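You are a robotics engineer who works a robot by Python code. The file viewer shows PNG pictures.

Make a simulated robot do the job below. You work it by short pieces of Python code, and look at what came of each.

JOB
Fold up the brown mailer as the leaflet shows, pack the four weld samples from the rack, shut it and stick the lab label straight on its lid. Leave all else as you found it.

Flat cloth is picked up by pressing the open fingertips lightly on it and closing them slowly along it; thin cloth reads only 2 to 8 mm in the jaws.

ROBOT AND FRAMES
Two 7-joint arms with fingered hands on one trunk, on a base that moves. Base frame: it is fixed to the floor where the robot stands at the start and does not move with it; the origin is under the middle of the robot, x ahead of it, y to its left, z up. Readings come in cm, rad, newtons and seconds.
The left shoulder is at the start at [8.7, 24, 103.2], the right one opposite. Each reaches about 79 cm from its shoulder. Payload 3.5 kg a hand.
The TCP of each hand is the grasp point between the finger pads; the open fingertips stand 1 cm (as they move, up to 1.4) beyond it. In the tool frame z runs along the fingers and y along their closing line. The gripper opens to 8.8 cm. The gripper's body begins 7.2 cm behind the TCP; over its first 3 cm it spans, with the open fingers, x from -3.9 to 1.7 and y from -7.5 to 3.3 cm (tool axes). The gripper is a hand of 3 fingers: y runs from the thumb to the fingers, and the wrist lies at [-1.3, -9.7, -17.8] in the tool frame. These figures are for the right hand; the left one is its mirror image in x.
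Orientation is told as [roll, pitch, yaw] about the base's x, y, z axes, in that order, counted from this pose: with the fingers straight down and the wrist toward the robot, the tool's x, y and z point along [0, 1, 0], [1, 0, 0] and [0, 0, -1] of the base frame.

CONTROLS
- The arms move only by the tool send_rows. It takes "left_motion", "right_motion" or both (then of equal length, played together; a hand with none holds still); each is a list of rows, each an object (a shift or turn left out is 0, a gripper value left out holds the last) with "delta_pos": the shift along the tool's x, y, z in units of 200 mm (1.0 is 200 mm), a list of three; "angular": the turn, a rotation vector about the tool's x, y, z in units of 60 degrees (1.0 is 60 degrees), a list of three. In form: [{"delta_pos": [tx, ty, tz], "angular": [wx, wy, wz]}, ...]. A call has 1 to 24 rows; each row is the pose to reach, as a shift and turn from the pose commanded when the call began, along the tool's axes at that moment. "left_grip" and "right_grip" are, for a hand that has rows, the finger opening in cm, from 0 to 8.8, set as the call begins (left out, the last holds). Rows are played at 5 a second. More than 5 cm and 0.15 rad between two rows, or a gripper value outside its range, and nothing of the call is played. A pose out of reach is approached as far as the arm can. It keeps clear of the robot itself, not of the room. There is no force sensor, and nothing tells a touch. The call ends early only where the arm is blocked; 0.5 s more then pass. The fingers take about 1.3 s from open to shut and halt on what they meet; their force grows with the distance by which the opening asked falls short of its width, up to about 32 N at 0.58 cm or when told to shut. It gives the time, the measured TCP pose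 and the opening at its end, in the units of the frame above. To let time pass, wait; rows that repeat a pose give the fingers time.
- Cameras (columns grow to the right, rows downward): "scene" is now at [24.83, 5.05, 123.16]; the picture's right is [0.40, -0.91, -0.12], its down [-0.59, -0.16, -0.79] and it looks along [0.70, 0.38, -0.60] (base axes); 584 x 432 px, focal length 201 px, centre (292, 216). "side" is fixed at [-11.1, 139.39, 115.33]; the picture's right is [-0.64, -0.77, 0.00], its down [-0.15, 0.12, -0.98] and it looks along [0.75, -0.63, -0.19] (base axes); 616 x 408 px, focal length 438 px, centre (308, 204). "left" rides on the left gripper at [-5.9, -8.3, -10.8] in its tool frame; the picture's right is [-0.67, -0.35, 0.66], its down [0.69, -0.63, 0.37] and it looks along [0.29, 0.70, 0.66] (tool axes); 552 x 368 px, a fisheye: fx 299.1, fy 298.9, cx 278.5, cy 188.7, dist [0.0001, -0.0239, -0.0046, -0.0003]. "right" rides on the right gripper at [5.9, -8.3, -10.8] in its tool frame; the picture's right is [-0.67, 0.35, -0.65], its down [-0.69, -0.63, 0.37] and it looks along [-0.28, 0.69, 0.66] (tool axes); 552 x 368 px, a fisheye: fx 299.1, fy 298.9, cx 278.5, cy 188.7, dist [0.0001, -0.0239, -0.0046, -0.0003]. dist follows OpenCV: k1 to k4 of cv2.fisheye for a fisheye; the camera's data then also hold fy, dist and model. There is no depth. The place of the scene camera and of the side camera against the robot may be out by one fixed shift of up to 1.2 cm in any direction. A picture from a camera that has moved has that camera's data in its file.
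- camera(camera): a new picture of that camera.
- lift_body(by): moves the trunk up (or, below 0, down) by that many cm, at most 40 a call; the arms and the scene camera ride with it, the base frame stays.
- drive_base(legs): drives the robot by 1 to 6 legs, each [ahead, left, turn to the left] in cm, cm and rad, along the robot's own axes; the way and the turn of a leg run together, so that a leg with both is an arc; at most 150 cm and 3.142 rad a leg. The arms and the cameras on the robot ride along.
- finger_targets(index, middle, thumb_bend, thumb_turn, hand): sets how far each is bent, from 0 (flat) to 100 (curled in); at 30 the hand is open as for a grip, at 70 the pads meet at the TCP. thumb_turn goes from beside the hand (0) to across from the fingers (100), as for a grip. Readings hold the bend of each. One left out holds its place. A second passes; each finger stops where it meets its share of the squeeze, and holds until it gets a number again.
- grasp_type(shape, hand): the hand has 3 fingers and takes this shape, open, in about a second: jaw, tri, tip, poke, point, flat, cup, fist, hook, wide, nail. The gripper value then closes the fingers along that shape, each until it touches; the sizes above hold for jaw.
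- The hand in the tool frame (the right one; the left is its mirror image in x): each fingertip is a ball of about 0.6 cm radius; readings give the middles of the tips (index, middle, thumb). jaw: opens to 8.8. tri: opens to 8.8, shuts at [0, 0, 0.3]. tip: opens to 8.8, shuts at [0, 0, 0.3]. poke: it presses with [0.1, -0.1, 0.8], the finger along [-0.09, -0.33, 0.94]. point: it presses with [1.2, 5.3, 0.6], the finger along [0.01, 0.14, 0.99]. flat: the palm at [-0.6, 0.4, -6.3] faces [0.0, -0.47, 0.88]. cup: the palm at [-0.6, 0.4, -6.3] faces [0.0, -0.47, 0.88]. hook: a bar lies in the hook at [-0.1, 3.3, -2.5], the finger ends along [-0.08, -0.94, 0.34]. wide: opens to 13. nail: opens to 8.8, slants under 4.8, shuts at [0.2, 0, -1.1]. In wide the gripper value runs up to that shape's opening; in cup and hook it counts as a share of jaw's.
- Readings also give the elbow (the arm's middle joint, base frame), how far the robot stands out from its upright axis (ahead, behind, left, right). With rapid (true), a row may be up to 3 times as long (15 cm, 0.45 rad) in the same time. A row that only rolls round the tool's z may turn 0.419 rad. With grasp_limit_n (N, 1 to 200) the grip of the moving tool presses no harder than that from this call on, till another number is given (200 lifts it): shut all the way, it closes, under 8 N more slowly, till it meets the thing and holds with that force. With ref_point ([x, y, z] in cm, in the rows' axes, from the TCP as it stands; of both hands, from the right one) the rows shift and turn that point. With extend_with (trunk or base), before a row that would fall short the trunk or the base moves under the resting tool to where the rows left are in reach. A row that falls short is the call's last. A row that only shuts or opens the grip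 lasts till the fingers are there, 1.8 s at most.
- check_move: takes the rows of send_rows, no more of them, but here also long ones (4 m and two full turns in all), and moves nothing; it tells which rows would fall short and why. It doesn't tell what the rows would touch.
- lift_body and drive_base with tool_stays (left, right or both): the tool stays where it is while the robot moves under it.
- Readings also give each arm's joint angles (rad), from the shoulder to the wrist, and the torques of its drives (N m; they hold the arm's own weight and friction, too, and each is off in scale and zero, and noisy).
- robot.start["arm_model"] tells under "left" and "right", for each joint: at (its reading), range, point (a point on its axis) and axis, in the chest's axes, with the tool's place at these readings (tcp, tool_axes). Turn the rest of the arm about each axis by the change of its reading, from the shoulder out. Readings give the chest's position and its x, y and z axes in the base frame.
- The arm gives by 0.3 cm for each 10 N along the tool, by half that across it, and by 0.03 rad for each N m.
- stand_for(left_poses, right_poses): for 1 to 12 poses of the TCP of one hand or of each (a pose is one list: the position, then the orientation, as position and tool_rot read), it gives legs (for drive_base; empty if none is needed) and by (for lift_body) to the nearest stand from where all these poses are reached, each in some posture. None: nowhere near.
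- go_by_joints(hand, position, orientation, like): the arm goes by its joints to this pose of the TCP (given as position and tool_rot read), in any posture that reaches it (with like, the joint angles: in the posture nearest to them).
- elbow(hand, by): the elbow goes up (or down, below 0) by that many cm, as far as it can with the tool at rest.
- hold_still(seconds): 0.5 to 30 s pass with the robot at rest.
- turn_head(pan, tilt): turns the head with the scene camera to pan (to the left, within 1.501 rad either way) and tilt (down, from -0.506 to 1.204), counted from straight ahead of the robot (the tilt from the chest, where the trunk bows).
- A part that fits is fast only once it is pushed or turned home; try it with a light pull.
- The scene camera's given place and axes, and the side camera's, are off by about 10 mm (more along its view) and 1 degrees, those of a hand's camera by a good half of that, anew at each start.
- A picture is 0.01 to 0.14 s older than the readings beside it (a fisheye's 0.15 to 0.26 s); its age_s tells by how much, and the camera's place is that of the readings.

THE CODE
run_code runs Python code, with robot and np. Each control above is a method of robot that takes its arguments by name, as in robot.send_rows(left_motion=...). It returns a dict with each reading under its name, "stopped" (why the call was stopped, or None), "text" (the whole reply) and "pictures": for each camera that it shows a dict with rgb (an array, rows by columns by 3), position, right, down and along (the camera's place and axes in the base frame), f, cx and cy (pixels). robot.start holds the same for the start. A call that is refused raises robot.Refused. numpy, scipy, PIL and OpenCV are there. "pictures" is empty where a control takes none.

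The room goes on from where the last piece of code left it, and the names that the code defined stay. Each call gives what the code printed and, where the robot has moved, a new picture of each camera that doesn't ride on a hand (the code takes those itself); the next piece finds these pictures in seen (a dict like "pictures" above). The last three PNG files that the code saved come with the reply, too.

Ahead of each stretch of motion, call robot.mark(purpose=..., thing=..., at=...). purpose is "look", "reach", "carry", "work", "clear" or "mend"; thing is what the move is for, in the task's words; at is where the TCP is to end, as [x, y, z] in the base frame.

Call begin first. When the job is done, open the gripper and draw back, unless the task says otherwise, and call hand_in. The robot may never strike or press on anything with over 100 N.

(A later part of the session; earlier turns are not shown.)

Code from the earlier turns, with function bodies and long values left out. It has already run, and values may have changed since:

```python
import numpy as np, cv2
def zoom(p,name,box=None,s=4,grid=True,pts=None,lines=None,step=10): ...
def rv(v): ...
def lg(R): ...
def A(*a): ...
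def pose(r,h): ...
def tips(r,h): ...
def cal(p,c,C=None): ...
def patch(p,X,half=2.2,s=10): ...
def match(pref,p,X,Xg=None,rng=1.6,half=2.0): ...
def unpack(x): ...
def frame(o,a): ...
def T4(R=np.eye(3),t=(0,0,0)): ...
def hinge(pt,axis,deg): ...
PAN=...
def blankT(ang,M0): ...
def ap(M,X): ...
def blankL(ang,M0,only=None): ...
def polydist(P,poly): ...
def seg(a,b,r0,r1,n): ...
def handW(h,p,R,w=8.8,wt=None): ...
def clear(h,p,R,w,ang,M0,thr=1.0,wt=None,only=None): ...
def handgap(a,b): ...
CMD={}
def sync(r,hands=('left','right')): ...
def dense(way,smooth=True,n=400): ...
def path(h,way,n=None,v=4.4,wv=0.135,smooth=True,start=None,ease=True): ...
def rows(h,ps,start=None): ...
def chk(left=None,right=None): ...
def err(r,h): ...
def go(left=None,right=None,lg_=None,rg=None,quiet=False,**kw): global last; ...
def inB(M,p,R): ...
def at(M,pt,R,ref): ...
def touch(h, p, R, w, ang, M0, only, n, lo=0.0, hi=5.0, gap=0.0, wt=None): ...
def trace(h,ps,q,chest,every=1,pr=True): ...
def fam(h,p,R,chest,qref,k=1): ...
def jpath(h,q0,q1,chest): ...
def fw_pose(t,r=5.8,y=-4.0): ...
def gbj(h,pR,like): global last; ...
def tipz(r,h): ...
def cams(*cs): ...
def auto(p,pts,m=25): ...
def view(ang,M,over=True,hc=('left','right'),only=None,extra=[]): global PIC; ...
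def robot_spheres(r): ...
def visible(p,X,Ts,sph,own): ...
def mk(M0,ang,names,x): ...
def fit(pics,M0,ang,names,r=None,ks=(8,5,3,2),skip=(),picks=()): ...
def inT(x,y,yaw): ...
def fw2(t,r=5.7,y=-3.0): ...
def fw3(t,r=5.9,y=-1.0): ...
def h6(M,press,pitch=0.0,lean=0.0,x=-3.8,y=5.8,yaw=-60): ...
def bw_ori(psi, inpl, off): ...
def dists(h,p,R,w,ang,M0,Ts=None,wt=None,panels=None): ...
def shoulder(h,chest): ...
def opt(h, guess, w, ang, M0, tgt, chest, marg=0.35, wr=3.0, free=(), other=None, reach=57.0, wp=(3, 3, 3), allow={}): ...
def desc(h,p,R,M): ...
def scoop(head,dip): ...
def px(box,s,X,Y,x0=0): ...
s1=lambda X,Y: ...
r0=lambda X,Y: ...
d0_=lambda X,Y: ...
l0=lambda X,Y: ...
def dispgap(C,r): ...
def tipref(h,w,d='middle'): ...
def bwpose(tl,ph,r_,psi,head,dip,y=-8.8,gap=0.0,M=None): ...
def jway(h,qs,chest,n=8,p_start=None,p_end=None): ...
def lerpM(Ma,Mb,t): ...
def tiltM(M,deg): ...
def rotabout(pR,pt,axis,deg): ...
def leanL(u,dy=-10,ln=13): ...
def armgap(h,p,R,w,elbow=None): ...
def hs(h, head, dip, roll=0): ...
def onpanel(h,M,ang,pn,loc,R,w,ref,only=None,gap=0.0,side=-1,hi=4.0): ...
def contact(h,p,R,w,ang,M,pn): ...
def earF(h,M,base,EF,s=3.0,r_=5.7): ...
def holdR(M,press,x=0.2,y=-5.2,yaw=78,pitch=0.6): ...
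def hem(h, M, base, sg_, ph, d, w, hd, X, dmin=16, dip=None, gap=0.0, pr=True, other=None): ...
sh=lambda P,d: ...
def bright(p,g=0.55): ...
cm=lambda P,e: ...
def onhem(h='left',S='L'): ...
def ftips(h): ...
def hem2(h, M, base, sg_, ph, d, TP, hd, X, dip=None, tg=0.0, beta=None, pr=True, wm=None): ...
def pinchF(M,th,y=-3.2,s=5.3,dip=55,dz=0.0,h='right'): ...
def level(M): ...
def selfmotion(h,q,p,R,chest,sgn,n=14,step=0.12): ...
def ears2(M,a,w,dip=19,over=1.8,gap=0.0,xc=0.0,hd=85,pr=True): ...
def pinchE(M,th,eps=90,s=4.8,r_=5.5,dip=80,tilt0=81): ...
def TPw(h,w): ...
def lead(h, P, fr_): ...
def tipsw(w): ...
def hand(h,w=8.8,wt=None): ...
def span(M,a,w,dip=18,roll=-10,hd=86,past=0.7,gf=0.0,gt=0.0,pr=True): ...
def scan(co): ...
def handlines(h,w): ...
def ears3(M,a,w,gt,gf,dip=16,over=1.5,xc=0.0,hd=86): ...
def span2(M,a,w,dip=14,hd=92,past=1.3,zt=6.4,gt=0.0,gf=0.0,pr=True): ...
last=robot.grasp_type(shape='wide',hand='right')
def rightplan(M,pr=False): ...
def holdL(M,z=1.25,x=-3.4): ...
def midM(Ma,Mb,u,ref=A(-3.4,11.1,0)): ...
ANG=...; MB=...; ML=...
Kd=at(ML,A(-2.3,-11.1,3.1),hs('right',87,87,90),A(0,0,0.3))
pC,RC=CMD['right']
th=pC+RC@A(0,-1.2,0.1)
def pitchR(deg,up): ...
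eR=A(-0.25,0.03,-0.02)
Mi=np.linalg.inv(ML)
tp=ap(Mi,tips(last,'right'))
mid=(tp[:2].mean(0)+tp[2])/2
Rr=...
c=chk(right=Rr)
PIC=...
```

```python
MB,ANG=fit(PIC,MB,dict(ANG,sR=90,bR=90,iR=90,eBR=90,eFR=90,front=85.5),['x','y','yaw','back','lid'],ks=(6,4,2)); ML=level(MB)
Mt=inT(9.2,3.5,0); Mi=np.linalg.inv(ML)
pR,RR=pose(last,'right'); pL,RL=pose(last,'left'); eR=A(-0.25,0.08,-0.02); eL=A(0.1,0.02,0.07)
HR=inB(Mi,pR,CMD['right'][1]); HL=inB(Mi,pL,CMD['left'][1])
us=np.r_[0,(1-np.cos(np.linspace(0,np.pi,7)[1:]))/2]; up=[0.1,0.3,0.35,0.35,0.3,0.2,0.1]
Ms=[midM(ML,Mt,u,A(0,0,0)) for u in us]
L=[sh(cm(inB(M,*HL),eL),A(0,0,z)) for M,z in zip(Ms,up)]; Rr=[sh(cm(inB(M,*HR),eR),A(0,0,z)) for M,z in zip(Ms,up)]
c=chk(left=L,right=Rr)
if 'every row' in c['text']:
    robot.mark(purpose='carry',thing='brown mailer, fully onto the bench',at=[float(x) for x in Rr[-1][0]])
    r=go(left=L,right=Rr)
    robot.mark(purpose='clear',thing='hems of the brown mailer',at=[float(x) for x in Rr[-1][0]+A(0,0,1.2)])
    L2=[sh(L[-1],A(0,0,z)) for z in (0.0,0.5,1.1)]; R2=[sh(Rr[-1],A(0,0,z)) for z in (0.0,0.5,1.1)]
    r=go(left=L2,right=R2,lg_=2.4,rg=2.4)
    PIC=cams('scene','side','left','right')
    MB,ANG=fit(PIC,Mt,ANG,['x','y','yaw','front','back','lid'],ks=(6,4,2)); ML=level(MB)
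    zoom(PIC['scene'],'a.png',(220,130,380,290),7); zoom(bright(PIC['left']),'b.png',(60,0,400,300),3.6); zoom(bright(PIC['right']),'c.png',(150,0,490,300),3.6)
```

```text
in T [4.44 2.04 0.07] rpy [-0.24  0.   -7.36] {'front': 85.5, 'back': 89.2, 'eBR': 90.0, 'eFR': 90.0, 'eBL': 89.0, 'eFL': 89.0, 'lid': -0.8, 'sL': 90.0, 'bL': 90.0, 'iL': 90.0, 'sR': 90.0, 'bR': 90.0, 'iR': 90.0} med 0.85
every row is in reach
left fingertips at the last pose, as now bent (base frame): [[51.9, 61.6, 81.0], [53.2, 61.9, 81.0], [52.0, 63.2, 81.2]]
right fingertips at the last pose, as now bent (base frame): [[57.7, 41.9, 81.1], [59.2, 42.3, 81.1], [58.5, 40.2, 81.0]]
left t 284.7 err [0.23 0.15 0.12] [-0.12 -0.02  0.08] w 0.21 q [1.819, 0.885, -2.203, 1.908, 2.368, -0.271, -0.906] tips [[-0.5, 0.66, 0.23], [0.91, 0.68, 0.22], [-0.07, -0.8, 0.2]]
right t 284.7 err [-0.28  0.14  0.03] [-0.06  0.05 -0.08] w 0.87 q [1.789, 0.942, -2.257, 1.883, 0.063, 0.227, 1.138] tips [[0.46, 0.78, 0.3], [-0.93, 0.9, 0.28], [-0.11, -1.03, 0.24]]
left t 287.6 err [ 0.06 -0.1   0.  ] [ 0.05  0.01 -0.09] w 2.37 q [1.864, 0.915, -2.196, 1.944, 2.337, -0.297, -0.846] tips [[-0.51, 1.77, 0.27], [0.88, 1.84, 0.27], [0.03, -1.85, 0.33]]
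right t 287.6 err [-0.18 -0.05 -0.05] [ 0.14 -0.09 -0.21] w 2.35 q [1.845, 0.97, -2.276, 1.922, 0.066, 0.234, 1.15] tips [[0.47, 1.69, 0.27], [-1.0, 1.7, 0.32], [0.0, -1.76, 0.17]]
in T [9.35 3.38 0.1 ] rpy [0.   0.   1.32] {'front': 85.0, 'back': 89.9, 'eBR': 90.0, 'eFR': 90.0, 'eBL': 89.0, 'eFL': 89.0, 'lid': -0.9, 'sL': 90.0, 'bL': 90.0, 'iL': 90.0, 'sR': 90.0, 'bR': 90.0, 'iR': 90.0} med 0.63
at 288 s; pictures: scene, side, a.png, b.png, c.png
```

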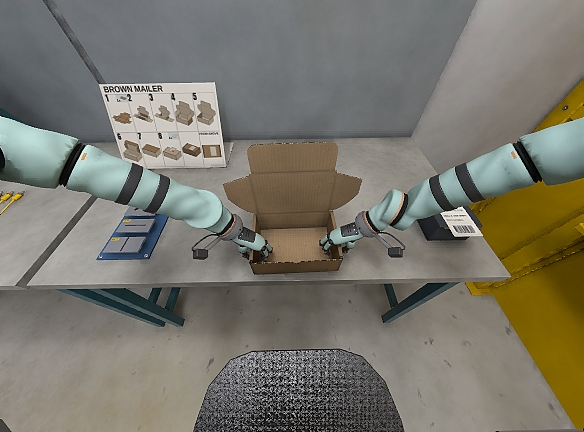

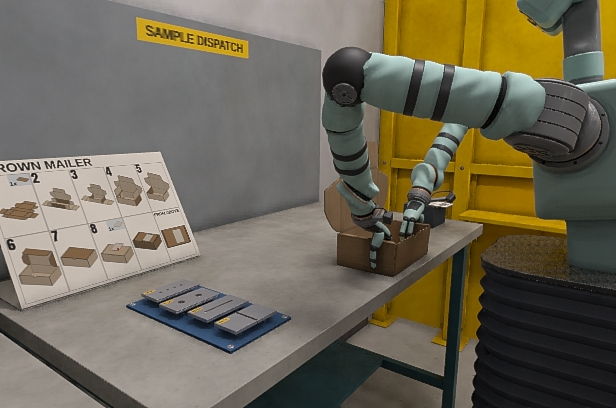

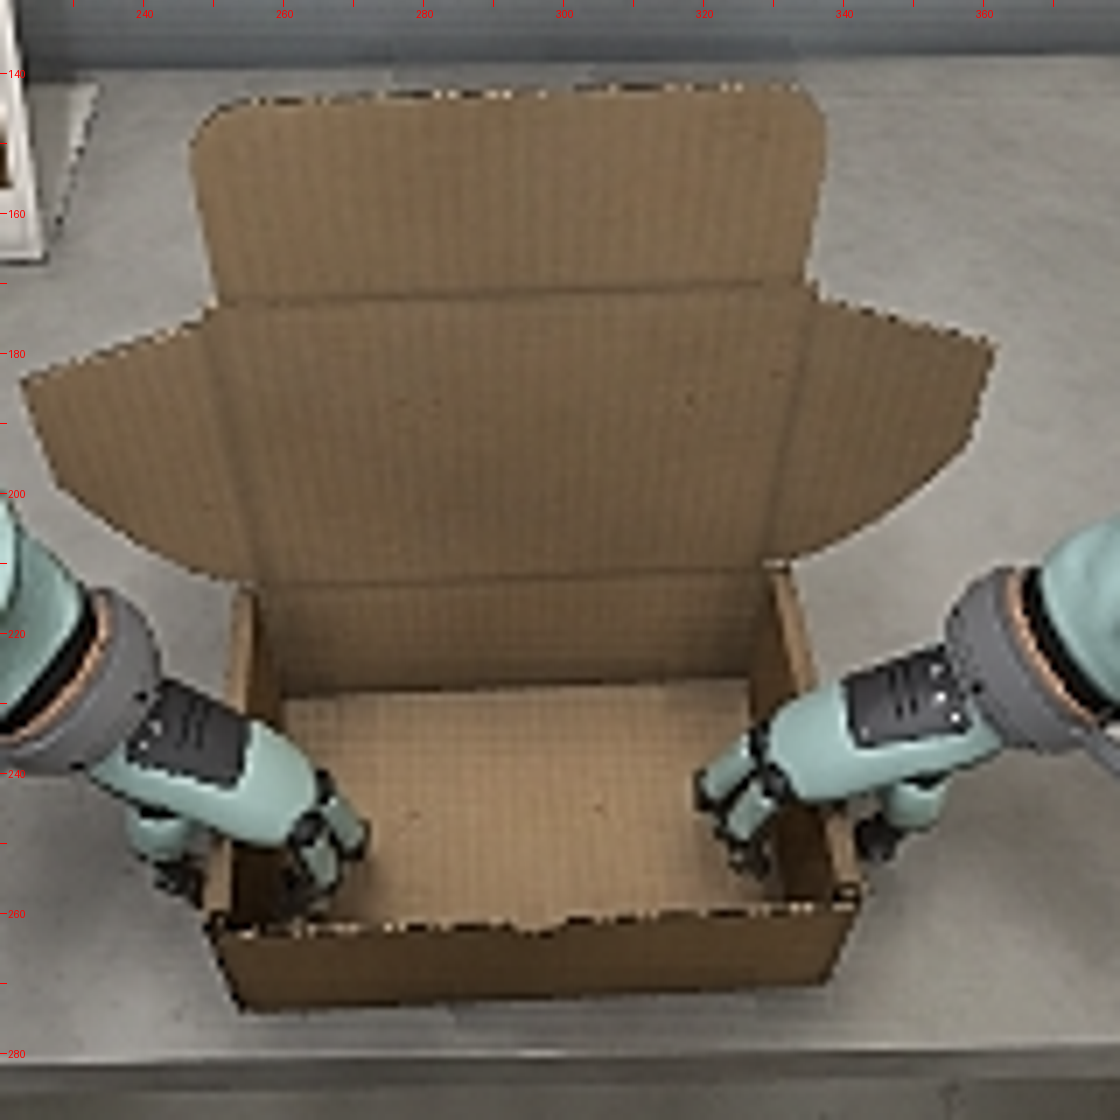

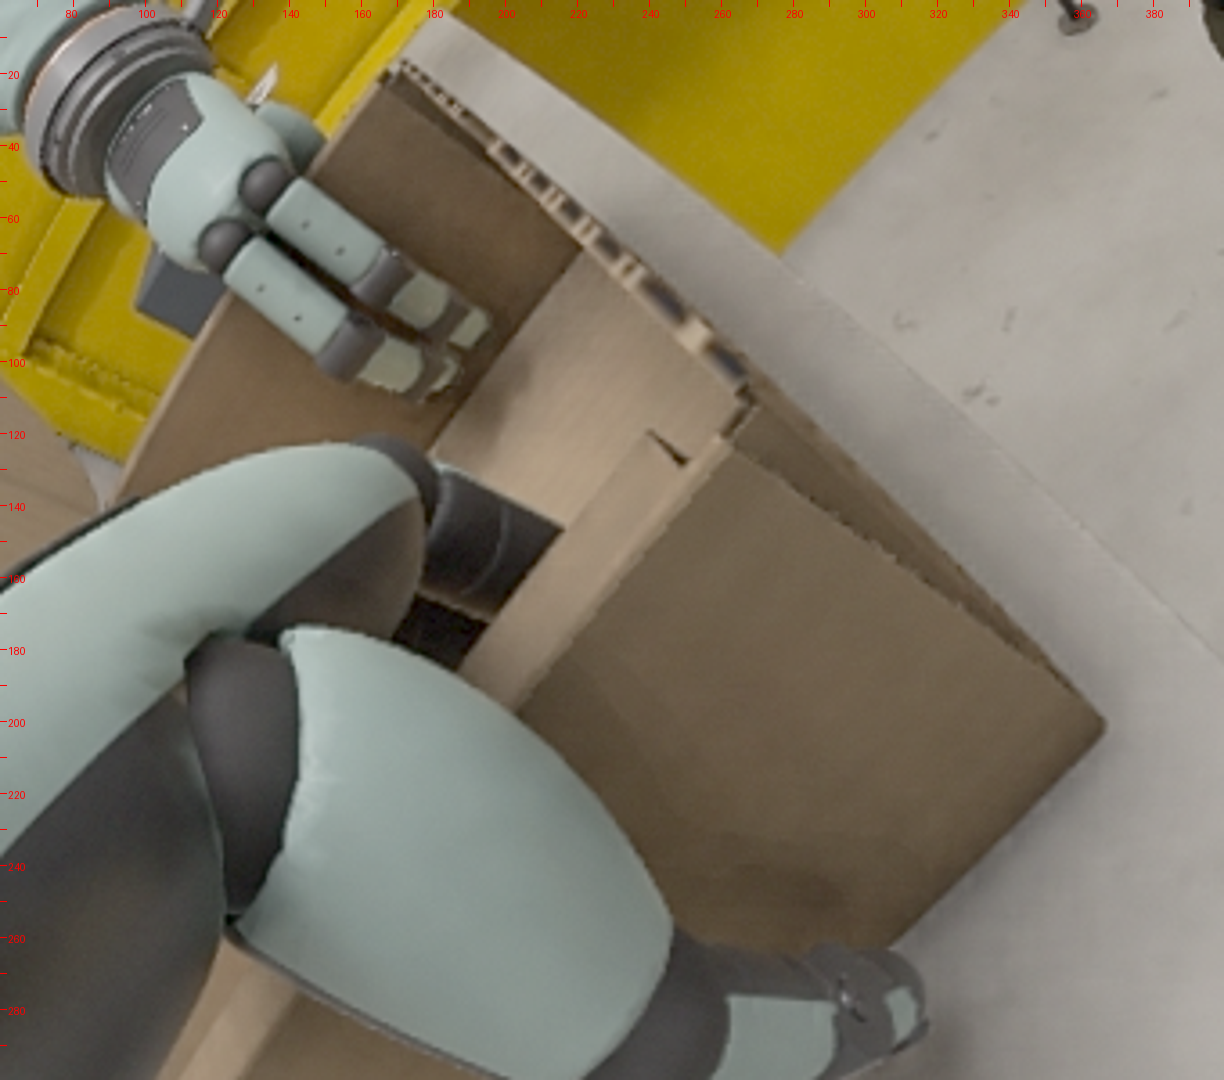

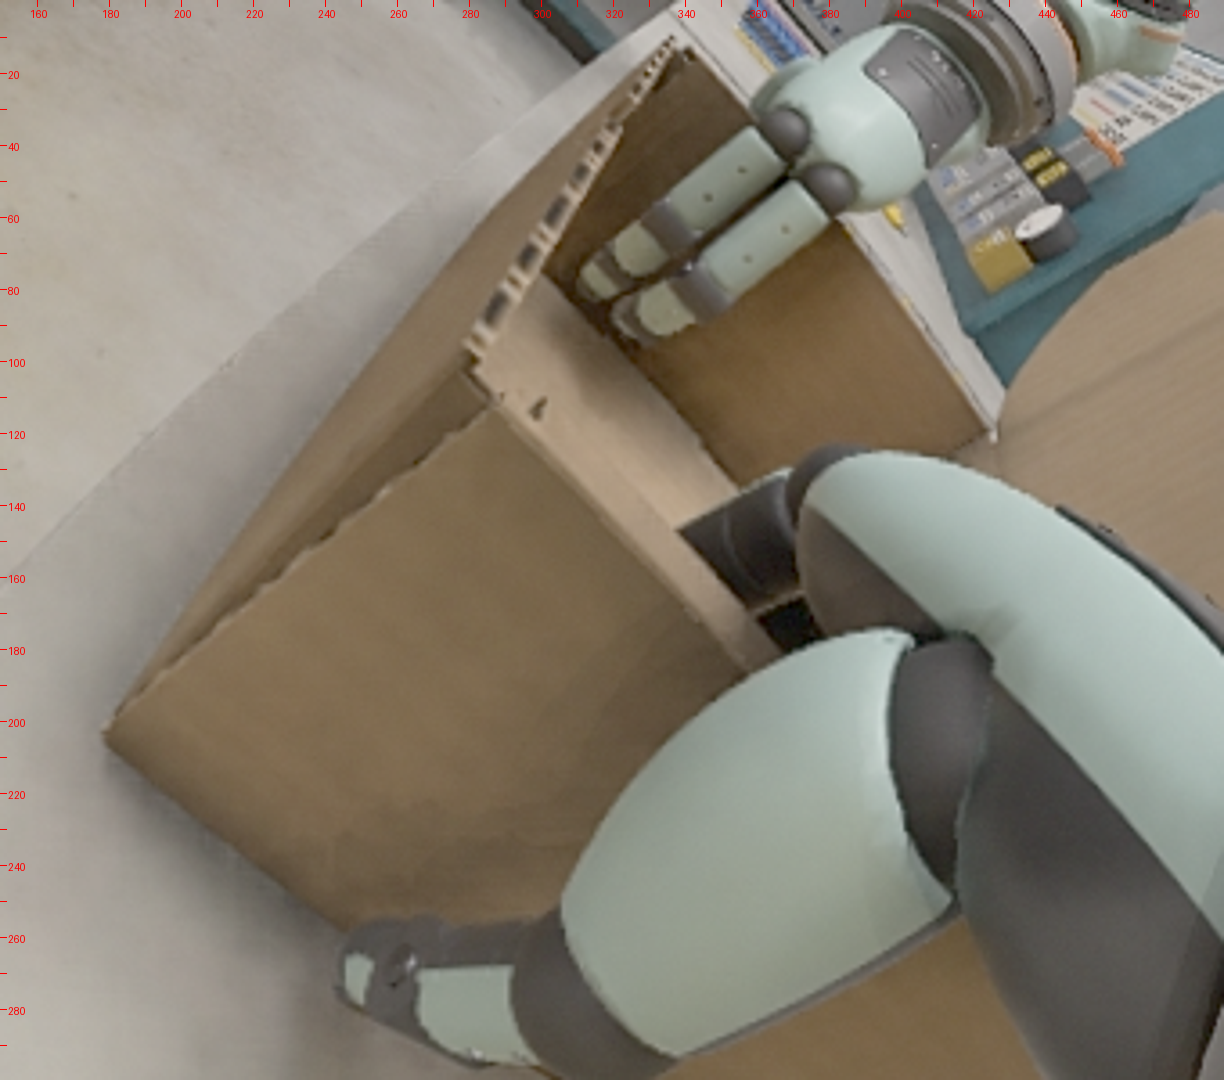

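```python
import inspect
import os,glob
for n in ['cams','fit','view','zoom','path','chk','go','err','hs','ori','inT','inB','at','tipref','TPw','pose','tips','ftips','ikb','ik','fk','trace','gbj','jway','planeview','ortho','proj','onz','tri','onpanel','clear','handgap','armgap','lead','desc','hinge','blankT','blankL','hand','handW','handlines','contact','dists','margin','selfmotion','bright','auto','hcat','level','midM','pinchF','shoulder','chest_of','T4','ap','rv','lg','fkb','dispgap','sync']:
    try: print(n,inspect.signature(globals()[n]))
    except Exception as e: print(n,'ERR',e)
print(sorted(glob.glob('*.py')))
import re
src={f:open(f).read() for f in glob.glob('h*.py')}
def show(n):
    for f in sorted(src,key=lambda s:int(re.findall(r'\d+',s)[0]),reverse=True):
        m=re.search(r'^def '+n+r'\(.*?(?=^\S)',src[f]+'\nX',re.S|re.M)
        if m: print('#',f); print(m.group(0)); return
    print('#',n,'not found')
for n in ['cams','view','zoom','path','chk','go','hs','inT','inB','at','ikb','trace','planeview','ortho','proj','onz','tri']: show(n)
```

```text
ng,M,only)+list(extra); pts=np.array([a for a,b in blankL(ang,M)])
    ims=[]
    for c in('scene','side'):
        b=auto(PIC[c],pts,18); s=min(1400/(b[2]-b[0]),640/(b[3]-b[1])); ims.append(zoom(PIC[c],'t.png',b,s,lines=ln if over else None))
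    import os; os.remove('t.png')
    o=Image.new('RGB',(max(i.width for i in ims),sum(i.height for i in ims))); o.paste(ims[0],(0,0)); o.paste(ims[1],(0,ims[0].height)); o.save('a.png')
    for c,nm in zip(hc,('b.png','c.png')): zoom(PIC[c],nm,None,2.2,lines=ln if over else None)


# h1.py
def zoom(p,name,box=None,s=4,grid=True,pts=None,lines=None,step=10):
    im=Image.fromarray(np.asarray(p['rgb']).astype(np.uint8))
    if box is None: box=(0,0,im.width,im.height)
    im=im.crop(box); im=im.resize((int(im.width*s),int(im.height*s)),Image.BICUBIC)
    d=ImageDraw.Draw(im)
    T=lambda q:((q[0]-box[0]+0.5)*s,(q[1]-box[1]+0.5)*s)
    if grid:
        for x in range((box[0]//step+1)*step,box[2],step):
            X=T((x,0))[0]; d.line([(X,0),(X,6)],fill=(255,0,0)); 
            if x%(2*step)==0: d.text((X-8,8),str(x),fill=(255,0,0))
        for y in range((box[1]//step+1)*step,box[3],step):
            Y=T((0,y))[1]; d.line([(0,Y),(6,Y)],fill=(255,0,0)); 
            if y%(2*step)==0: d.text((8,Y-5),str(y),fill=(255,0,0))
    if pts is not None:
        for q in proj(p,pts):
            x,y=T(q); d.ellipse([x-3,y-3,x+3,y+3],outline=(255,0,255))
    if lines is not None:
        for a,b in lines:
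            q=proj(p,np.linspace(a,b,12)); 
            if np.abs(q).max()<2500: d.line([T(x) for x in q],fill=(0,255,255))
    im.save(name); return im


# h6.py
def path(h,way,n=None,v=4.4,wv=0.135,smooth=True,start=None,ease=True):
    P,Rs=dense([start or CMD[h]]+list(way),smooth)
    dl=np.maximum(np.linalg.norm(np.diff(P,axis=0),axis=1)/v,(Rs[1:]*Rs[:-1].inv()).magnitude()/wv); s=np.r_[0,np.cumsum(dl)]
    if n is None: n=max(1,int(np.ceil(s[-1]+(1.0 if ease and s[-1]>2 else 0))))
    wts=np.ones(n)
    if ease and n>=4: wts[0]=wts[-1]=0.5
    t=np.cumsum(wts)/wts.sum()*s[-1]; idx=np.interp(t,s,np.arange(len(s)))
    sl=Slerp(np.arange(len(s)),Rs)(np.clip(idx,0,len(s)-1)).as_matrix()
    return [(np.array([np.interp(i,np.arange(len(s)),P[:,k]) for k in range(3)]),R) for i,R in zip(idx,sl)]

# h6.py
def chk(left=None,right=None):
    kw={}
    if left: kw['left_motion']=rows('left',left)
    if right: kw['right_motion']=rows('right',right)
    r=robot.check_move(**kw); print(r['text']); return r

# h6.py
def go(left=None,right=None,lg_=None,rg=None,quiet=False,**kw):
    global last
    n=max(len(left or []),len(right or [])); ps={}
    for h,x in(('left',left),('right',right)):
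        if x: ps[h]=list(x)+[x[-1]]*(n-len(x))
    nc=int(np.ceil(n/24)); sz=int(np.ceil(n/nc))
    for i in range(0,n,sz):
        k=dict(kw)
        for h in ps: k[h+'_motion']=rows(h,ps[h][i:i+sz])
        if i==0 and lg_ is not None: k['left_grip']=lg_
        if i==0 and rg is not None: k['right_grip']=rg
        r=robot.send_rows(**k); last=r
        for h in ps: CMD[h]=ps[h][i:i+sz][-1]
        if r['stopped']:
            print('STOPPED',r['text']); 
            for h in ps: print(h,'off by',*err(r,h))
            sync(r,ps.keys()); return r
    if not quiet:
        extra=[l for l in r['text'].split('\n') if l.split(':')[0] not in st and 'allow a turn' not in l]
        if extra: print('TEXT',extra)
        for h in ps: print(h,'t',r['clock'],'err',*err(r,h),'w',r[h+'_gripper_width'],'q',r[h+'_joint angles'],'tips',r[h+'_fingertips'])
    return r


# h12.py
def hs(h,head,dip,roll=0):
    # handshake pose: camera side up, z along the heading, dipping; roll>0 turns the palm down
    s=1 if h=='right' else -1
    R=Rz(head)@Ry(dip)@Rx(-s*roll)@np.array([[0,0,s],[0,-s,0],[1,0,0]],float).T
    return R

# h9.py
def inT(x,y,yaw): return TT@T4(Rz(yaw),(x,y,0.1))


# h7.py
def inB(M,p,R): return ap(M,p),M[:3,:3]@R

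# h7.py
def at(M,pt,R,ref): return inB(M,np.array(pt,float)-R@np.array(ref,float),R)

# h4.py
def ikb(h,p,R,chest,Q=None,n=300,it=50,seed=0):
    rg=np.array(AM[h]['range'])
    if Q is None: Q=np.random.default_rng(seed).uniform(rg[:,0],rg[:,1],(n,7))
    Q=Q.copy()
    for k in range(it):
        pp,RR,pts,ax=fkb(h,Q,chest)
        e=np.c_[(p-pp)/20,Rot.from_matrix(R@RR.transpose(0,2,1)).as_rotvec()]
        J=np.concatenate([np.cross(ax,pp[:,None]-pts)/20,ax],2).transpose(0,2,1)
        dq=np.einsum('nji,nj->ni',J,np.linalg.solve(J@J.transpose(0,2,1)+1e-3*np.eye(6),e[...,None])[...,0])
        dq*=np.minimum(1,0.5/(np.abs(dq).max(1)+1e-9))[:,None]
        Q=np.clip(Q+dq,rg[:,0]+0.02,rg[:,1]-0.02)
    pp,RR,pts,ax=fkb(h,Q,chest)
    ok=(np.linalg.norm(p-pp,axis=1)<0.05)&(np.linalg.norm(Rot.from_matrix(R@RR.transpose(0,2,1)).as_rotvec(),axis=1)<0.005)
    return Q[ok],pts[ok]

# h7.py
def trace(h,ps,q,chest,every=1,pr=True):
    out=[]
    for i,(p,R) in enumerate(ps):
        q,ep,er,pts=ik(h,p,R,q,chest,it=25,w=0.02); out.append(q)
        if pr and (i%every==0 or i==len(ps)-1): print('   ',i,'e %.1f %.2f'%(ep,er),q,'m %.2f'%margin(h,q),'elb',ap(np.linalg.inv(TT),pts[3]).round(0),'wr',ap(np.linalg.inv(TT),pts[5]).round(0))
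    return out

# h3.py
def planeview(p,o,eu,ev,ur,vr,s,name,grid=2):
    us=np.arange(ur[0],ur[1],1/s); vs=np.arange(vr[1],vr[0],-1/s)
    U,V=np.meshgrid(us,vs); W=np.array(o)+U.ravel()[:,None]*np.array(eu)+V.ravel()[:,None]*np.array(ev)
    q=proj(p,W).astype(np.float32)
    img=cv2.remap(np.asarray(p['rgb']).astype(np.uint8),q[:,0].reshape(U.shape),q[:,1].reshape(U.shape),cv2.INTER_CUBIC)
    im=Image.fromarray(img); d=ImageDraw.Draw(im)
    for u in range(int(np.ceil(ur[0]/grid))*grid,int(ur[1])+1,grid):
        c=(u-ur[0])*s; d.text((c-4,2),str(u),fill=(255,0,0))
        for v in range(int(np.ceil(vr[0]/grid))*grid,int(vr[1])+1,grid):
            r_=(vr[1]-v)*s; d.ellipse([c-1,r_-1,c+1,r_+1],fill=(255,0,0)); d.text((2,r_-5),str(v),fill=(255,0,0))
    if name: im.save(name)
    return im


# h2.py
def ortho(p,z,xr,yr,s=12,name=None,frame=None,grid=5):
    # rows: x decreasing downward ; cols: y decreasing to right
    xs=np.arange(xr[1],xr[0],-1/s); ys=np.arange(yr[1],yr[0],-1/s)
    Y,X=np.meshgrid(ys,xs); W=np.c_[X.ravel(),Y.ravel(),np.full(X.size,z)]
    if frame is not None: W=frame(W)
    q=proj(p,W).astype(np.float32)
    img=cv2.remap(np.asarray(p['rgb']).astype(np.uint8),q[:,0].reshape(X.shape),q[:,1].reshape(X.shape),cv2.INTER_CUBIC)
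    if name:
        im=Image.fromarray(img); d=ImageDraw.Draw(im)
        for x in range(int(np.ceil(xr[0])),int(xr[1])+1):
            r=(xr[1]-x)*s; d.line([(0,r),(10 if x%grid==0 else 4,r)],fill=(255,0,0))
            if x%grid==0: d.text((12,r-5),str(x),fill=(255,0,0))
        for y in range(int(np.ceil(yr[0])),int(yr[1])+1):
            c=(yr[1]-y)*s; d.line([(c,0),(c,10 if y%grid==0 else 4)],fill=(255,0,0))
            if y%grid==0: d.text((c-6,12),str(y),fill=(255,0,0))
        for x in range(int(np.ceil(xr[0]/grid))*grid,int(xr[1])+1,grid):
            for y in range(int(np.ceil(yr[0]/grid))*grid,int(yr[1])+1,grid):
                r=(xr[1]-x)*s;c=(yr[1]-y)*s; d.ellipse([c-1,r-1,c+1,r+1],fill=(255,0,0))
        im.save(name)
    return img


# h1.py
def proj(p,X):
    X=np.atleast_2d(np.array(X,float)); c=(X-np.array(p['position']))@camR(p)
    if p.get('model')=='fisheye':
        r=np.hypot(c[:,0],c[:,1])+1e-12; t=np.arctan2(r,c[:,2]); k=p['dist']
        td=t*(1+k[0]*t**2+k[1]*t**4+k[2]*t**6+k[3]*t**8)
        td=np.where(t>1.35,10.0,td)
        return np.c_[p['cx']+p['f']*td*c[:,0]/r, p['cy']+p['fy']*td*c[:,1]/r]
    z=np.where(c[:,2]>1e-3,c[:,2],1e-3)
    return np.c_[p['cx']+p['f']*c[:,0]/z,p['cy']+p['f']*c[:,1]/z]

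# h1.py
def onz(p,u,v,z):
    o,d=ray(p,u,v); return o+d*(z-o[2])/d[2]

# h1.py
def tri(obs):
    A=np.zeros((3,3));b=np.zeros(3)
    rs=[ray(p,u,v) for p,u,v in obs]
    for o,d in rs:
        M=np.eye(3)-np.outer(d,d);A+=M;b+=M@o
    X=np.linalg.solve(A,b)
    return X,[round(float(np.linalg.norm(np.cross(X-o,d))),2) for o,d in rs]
at 288 s; pictures: none, as the robot has not moved
```

```python
for n in ['cams','fit','onpanel','clear','handgap','desc','contact','dists','blankT','hinge']: show(n)
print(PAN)
```

```text
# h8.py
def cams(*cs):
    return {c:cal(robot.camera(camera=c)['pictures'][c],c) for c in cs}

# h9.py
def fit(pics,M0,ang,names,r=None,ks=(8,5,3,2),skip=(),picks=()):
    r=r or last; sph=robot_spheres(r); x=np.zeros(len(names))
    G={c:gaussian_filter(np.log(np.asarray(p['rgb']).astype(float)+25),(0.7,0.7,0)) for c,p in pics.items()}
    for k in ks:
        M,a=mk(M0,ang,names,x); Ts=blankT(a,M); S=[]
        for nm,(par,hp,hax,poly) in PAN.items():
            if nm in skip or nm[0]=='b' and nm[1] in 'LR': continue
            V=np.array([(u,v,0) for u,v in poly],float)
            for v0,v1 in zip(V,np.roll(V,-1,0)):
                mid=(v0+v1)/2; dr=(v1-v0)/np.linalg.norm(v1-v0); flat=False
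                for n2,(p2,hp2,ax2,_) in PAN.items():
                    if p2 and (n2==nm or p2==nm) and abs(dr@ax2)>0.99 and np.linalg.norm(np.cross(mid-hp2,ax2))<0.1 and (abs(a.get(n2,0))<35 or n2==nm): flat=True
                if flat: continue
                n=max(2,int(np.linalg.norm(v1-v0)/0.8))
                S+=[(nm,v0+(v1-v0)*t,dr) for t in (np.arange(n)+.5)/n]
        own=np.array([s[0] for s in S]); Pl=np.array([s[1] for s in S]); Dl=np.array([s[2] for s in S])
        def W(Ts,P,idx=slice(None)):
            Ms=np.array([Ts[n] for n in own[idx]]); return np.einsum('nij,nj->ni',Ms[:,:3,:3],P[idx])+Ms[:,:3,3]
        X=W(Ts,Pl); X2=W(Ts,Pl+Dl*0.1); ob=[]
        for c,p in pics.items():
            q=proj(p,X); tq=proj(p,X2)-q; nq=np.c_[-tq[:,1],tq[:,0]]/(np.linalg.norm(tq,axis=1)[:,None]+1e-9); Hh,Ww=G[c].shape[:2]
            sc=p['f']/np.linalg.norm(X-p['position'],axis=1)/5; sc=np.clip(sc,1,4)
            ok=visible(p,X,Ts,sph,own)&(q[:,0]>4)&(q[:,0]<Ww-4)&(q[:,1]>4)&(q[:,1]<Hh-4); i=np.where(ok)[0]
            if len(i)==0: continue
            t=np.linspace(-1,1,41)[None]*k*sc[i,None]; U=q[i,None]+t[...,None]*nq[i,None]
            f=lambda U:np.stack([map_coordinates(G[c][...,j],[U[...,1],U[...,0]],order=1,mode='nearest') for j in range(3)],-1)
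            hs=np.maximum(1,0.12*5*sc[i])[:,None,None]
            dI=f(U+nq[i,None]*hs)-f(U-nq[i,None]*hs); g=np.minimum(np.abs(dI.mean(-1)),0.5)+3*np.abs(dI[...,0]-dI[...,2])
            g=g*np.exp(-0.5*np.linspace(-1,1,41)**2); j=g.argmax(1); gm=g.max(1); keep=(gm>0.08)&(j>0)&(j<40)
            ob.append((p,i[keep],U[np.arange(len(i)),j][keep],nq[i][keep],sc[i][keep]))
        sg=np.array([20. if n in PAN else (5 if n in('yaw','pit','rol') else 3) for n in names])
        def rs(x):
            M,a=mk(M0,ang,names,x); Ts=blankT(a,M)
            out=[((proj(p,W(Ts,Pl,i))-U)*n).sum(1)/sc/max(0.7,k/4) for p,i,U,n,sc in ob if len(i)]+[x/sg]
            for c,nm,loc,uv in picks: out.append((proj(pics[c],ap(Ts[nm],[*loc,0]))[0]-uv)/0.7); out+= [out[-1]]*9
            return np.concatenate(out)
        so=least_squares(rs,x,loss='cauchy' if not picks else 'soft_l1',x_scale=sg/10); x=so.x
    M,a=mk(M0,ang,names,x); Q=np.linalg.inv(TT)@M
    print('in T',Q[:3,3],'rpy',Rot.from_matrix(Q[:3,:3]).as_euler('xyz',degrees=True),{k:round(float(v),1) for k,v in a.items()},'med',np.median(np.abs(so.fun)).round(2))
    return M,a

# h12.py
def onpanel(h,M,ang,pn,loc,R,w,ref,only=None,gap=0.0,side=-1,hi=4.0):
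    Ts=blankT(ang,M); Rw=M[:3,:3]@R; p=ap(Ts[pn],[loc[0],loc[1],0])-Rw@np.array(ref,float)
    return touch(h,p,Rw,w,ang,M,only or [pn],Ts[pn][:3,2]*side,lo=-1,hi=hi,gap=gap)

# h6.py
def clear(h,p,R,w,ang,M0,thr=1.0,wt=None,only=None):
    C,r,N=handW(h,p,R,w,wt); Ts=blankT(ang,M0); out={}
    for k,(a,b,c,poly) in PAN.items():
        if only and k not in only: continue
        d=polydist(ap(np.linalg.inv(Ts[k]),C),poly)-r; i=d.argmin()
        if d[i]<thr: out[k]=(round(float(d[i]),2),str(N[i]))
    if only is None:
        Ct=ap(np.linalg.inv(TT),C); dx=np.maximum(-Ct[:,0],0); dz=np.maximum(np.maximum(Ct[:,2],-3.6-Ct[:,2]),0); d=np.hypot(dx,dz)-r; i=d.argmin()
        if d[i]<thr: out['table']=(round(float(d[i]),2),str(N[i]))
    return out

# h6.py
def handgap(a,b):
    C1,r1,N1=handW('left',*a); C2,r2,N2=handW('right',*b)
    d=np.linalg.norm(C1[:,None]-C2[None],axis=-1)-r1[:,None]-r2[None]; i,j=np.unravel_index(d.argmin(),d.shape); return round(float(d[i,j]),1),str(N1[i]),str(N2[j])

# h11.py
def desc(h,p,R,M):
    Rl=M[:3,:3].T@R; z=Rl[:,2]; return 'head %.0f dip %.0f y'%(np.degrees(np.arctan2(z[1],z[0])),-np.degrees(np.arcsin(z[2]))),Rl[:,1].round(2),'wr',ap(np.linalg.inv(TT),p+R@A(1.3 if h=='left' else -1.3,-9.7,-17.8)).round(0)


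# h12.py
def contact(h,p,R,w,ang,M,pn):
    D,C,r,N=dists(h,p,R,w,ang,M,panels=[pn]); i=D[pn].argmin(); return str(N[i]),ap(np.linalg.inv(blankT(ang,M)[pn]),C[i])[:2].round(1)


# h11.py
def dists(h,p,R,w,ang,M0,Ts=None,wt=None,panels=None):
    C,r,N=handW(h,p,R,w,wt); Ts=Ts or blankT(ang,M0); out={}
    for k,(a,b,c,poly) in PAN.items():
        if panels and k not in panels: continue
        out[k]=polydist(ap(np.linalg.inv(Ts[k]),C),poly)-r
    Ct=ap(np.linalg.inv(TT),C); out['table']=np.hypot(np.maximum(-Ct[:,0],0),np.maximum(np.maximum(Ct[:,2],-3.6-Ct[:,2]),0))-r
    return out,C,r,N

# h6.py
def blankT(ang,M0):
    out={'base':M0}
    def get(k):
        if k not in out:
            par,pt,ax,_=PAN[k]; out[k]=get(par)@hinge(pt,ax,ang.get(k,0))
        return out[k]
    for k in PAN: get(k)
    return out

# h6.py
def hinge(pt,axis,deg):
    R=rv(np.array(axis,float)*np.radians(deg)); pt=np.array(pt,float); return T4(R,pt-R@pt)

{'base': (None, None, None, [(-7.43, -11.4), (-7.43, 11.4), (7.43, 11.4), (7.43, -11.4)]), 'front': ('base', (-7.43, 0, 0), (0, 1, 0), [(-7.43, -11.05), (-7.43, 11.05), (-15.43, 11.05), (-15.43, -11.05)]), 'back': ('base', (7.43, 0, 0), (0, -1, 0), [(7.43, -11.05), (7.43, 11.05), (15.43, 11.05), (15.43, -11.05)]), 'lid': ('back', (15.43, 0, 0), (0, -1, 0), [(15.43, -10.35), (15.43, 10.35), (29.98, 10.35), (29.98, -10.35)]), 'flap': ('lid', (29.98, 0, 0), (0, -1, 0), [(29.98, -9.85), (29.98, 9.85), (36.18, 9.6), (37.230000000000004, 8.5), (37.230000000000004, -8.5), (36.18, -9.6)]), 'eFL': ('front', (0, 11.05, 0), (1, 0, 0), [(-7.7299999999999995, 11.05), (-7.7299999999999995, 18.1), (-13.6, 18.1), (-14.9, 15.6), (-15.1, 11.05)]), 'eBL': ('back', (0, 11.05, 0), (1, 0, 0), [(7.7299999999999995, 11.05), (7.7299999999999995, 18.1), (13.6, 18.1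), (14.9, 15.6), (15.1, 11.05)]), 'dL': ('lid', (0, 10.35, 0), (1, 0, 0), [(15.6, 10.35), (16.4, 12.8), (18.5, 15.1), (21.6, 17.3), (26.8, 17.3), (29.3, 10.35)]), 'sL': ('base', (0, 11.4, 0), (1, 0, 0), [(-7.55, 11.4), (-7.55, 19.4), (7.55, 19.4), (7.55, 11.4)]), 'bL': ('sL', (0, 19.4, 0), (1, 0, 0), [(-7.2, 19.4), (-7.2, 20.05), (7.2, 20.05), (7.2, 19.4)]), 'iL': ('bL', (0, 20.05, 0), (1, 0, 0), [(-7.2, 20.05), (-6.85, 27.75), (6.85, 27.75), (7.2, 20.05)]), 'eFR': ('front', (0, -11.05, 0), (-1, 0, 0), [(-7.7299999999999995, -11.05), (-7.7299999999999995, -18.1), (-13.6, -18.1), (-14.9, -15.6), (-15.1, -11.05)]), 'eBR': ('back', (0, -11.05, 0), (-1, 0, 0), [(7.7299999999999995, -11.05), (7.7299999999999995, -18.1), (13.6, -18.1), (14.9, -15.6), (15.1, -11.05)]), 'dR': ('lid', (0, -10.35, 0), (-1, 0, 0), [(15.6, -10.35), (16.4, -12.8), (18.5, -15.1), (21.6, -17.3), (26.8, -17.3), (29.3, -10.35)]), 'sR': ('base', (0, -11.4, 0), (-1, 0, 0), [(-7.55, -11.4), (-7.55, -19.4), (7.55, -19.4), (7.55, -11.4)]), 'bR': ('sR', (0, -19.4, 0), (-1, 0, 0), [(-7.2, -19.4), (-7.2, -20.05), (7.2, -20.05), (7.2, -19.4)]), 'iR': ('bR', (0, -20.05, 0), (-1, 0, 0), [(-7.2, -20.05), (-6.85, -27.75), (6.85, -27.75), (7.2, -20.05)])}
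at 288 s; pictures: none, as the robot has not moved
```

```python
PIC=cams('scene','side','left','right')
print(PIC.keys())
zoom(PIC['scene'],'a.png',None,2.4); zoom(PIC['side'],'b.png',None,2.4)
print(last['text'])
```

```text
dict_keys(['scene', 'side', 'left', 'right'])
clock: 287.6
left_position: [52.18, 62.25, 82.36]
left_tool_rot: [-0.005, 0.088, -1.363]
left_gripper_width: 2.37
left_shape: jaw
left_bend: [59.0, 59.0, 60.0, 100.0]
left_fingertips: [[-0.51, 1.77, 0.27], [0.88, 1.84, 0.27], [0.03, -1.85, 0.33]]
left_joint angles: [1.864, 0.915, -2.196, 1.944, 2.337, -0.297, -0.846]
left_joint torques: [9.69, 2.04, 3.08, -0.46, 0.12, 0.19, 0.09]
left_elbow: [39.68, 85.79, 122.21]
right_position: [58.41, 41.15, 82.36]
right_tool_rot: [-0.002, -0.072, 1.754]
right_gripper_width: 2.35
right_shape: wide
right_bend: [60.0, 60.0, 60.0, 100.0]
right_fingertips: [[0.47, 1.69, 0.27], [-1.0, 1.7, 0.32], [0.0, -1.76, 0.17]]
right_joint angles: [1.845, 0.97, -2.276, 1.922, 0.066, 0.234, 1.15]
right_joint torques: [12.07, 1.29, 4.1, -1.22, 0.24, -0.02, -0.14]
right_elbow: [56.06, 13.32, 121.91]
left joints allow a turn about the tool's z of: [4.014, -0.349]
right joints allow a turn about the tool's z of: [1.92, -3.665]
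trunk travel left (down, up): [-22.3, 23.2]
robot x, y, heading: [15.06, 42.22, 0.236]
stands out: [48.4, 25.9, 43.6, 45.6]
chest position: [16.75, 42.96, 114.35]
chest axes: [[0.9615, 0.2311, -0.1488], [-0.2336, 0.9723, 0.0002], [0.1447, 0.0346, 0.9889]]
head pan, tilt: [0.0, 0.75]
at 288 s; pictures: a.png, b.png
```

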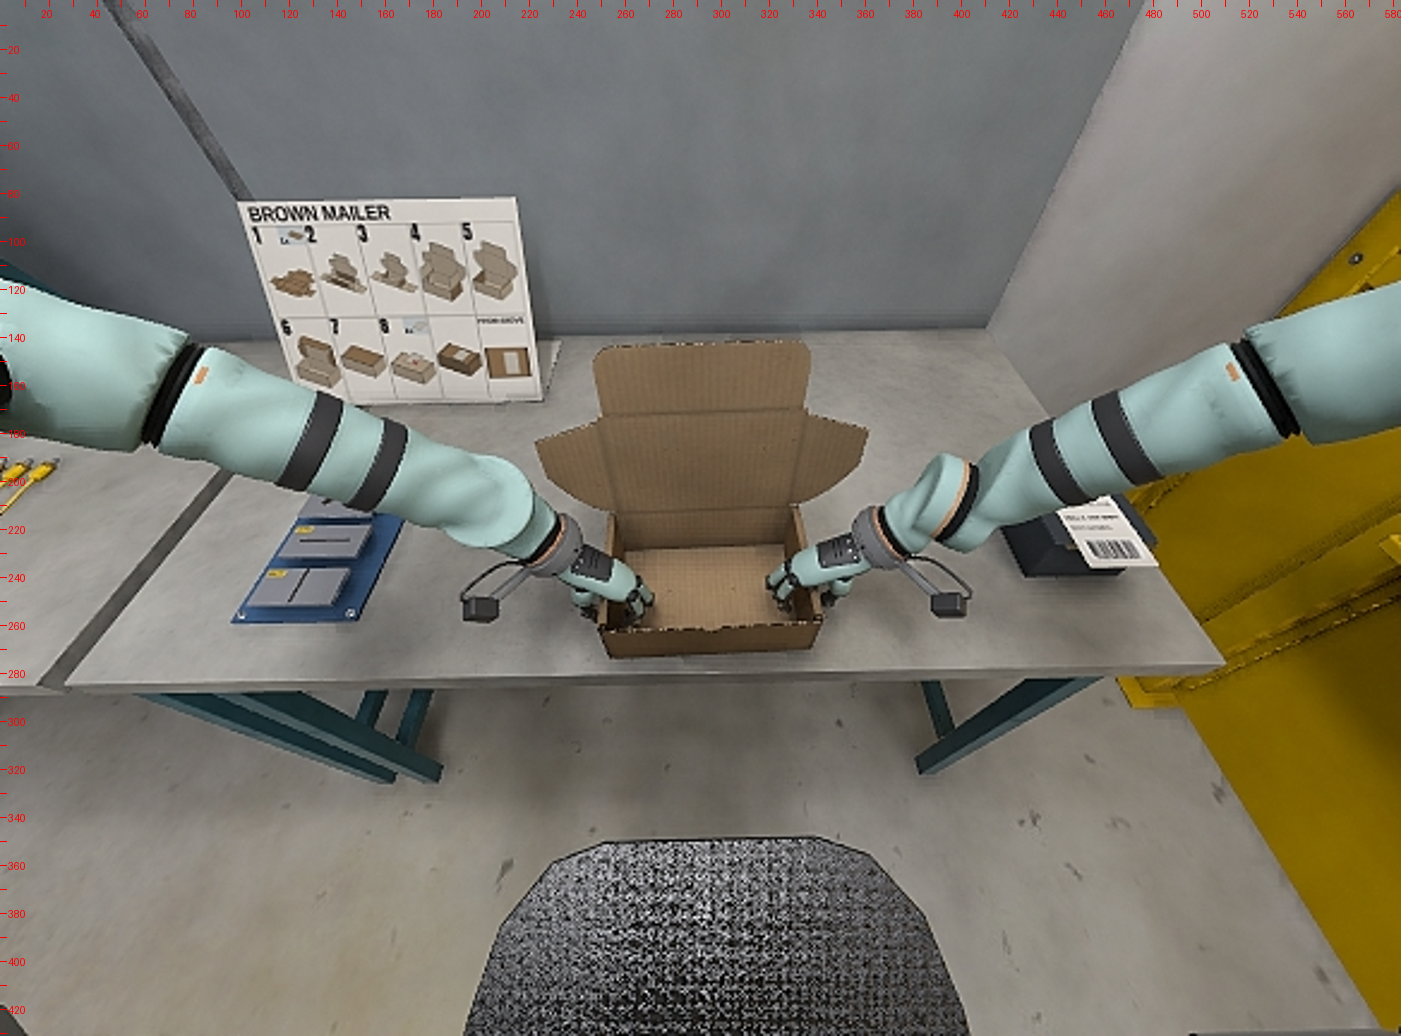

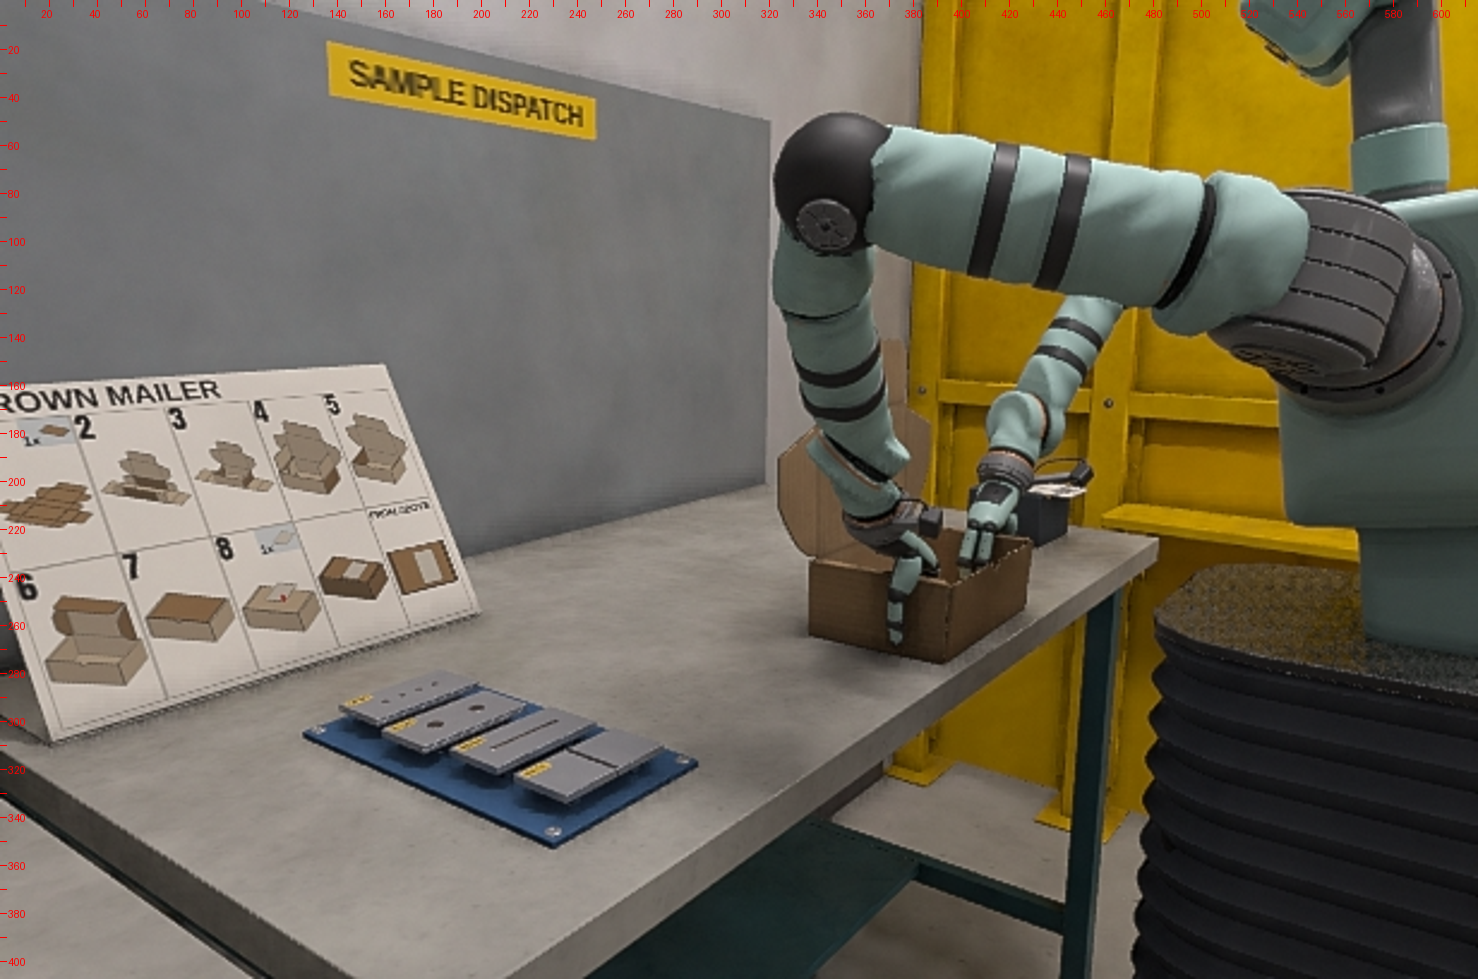

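```python
zoom(PIC['scene'],'a.png',(90,195,180,265),14,step=5); zoom(PIC['side'],'b.png',(120,270,300,360),8,step=5)
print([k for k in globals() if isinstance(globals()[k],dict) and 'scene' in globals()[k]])
```

```text
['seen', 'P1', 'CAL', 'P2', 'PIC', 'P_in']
at 288 s; pictures: a.png, b.png
```

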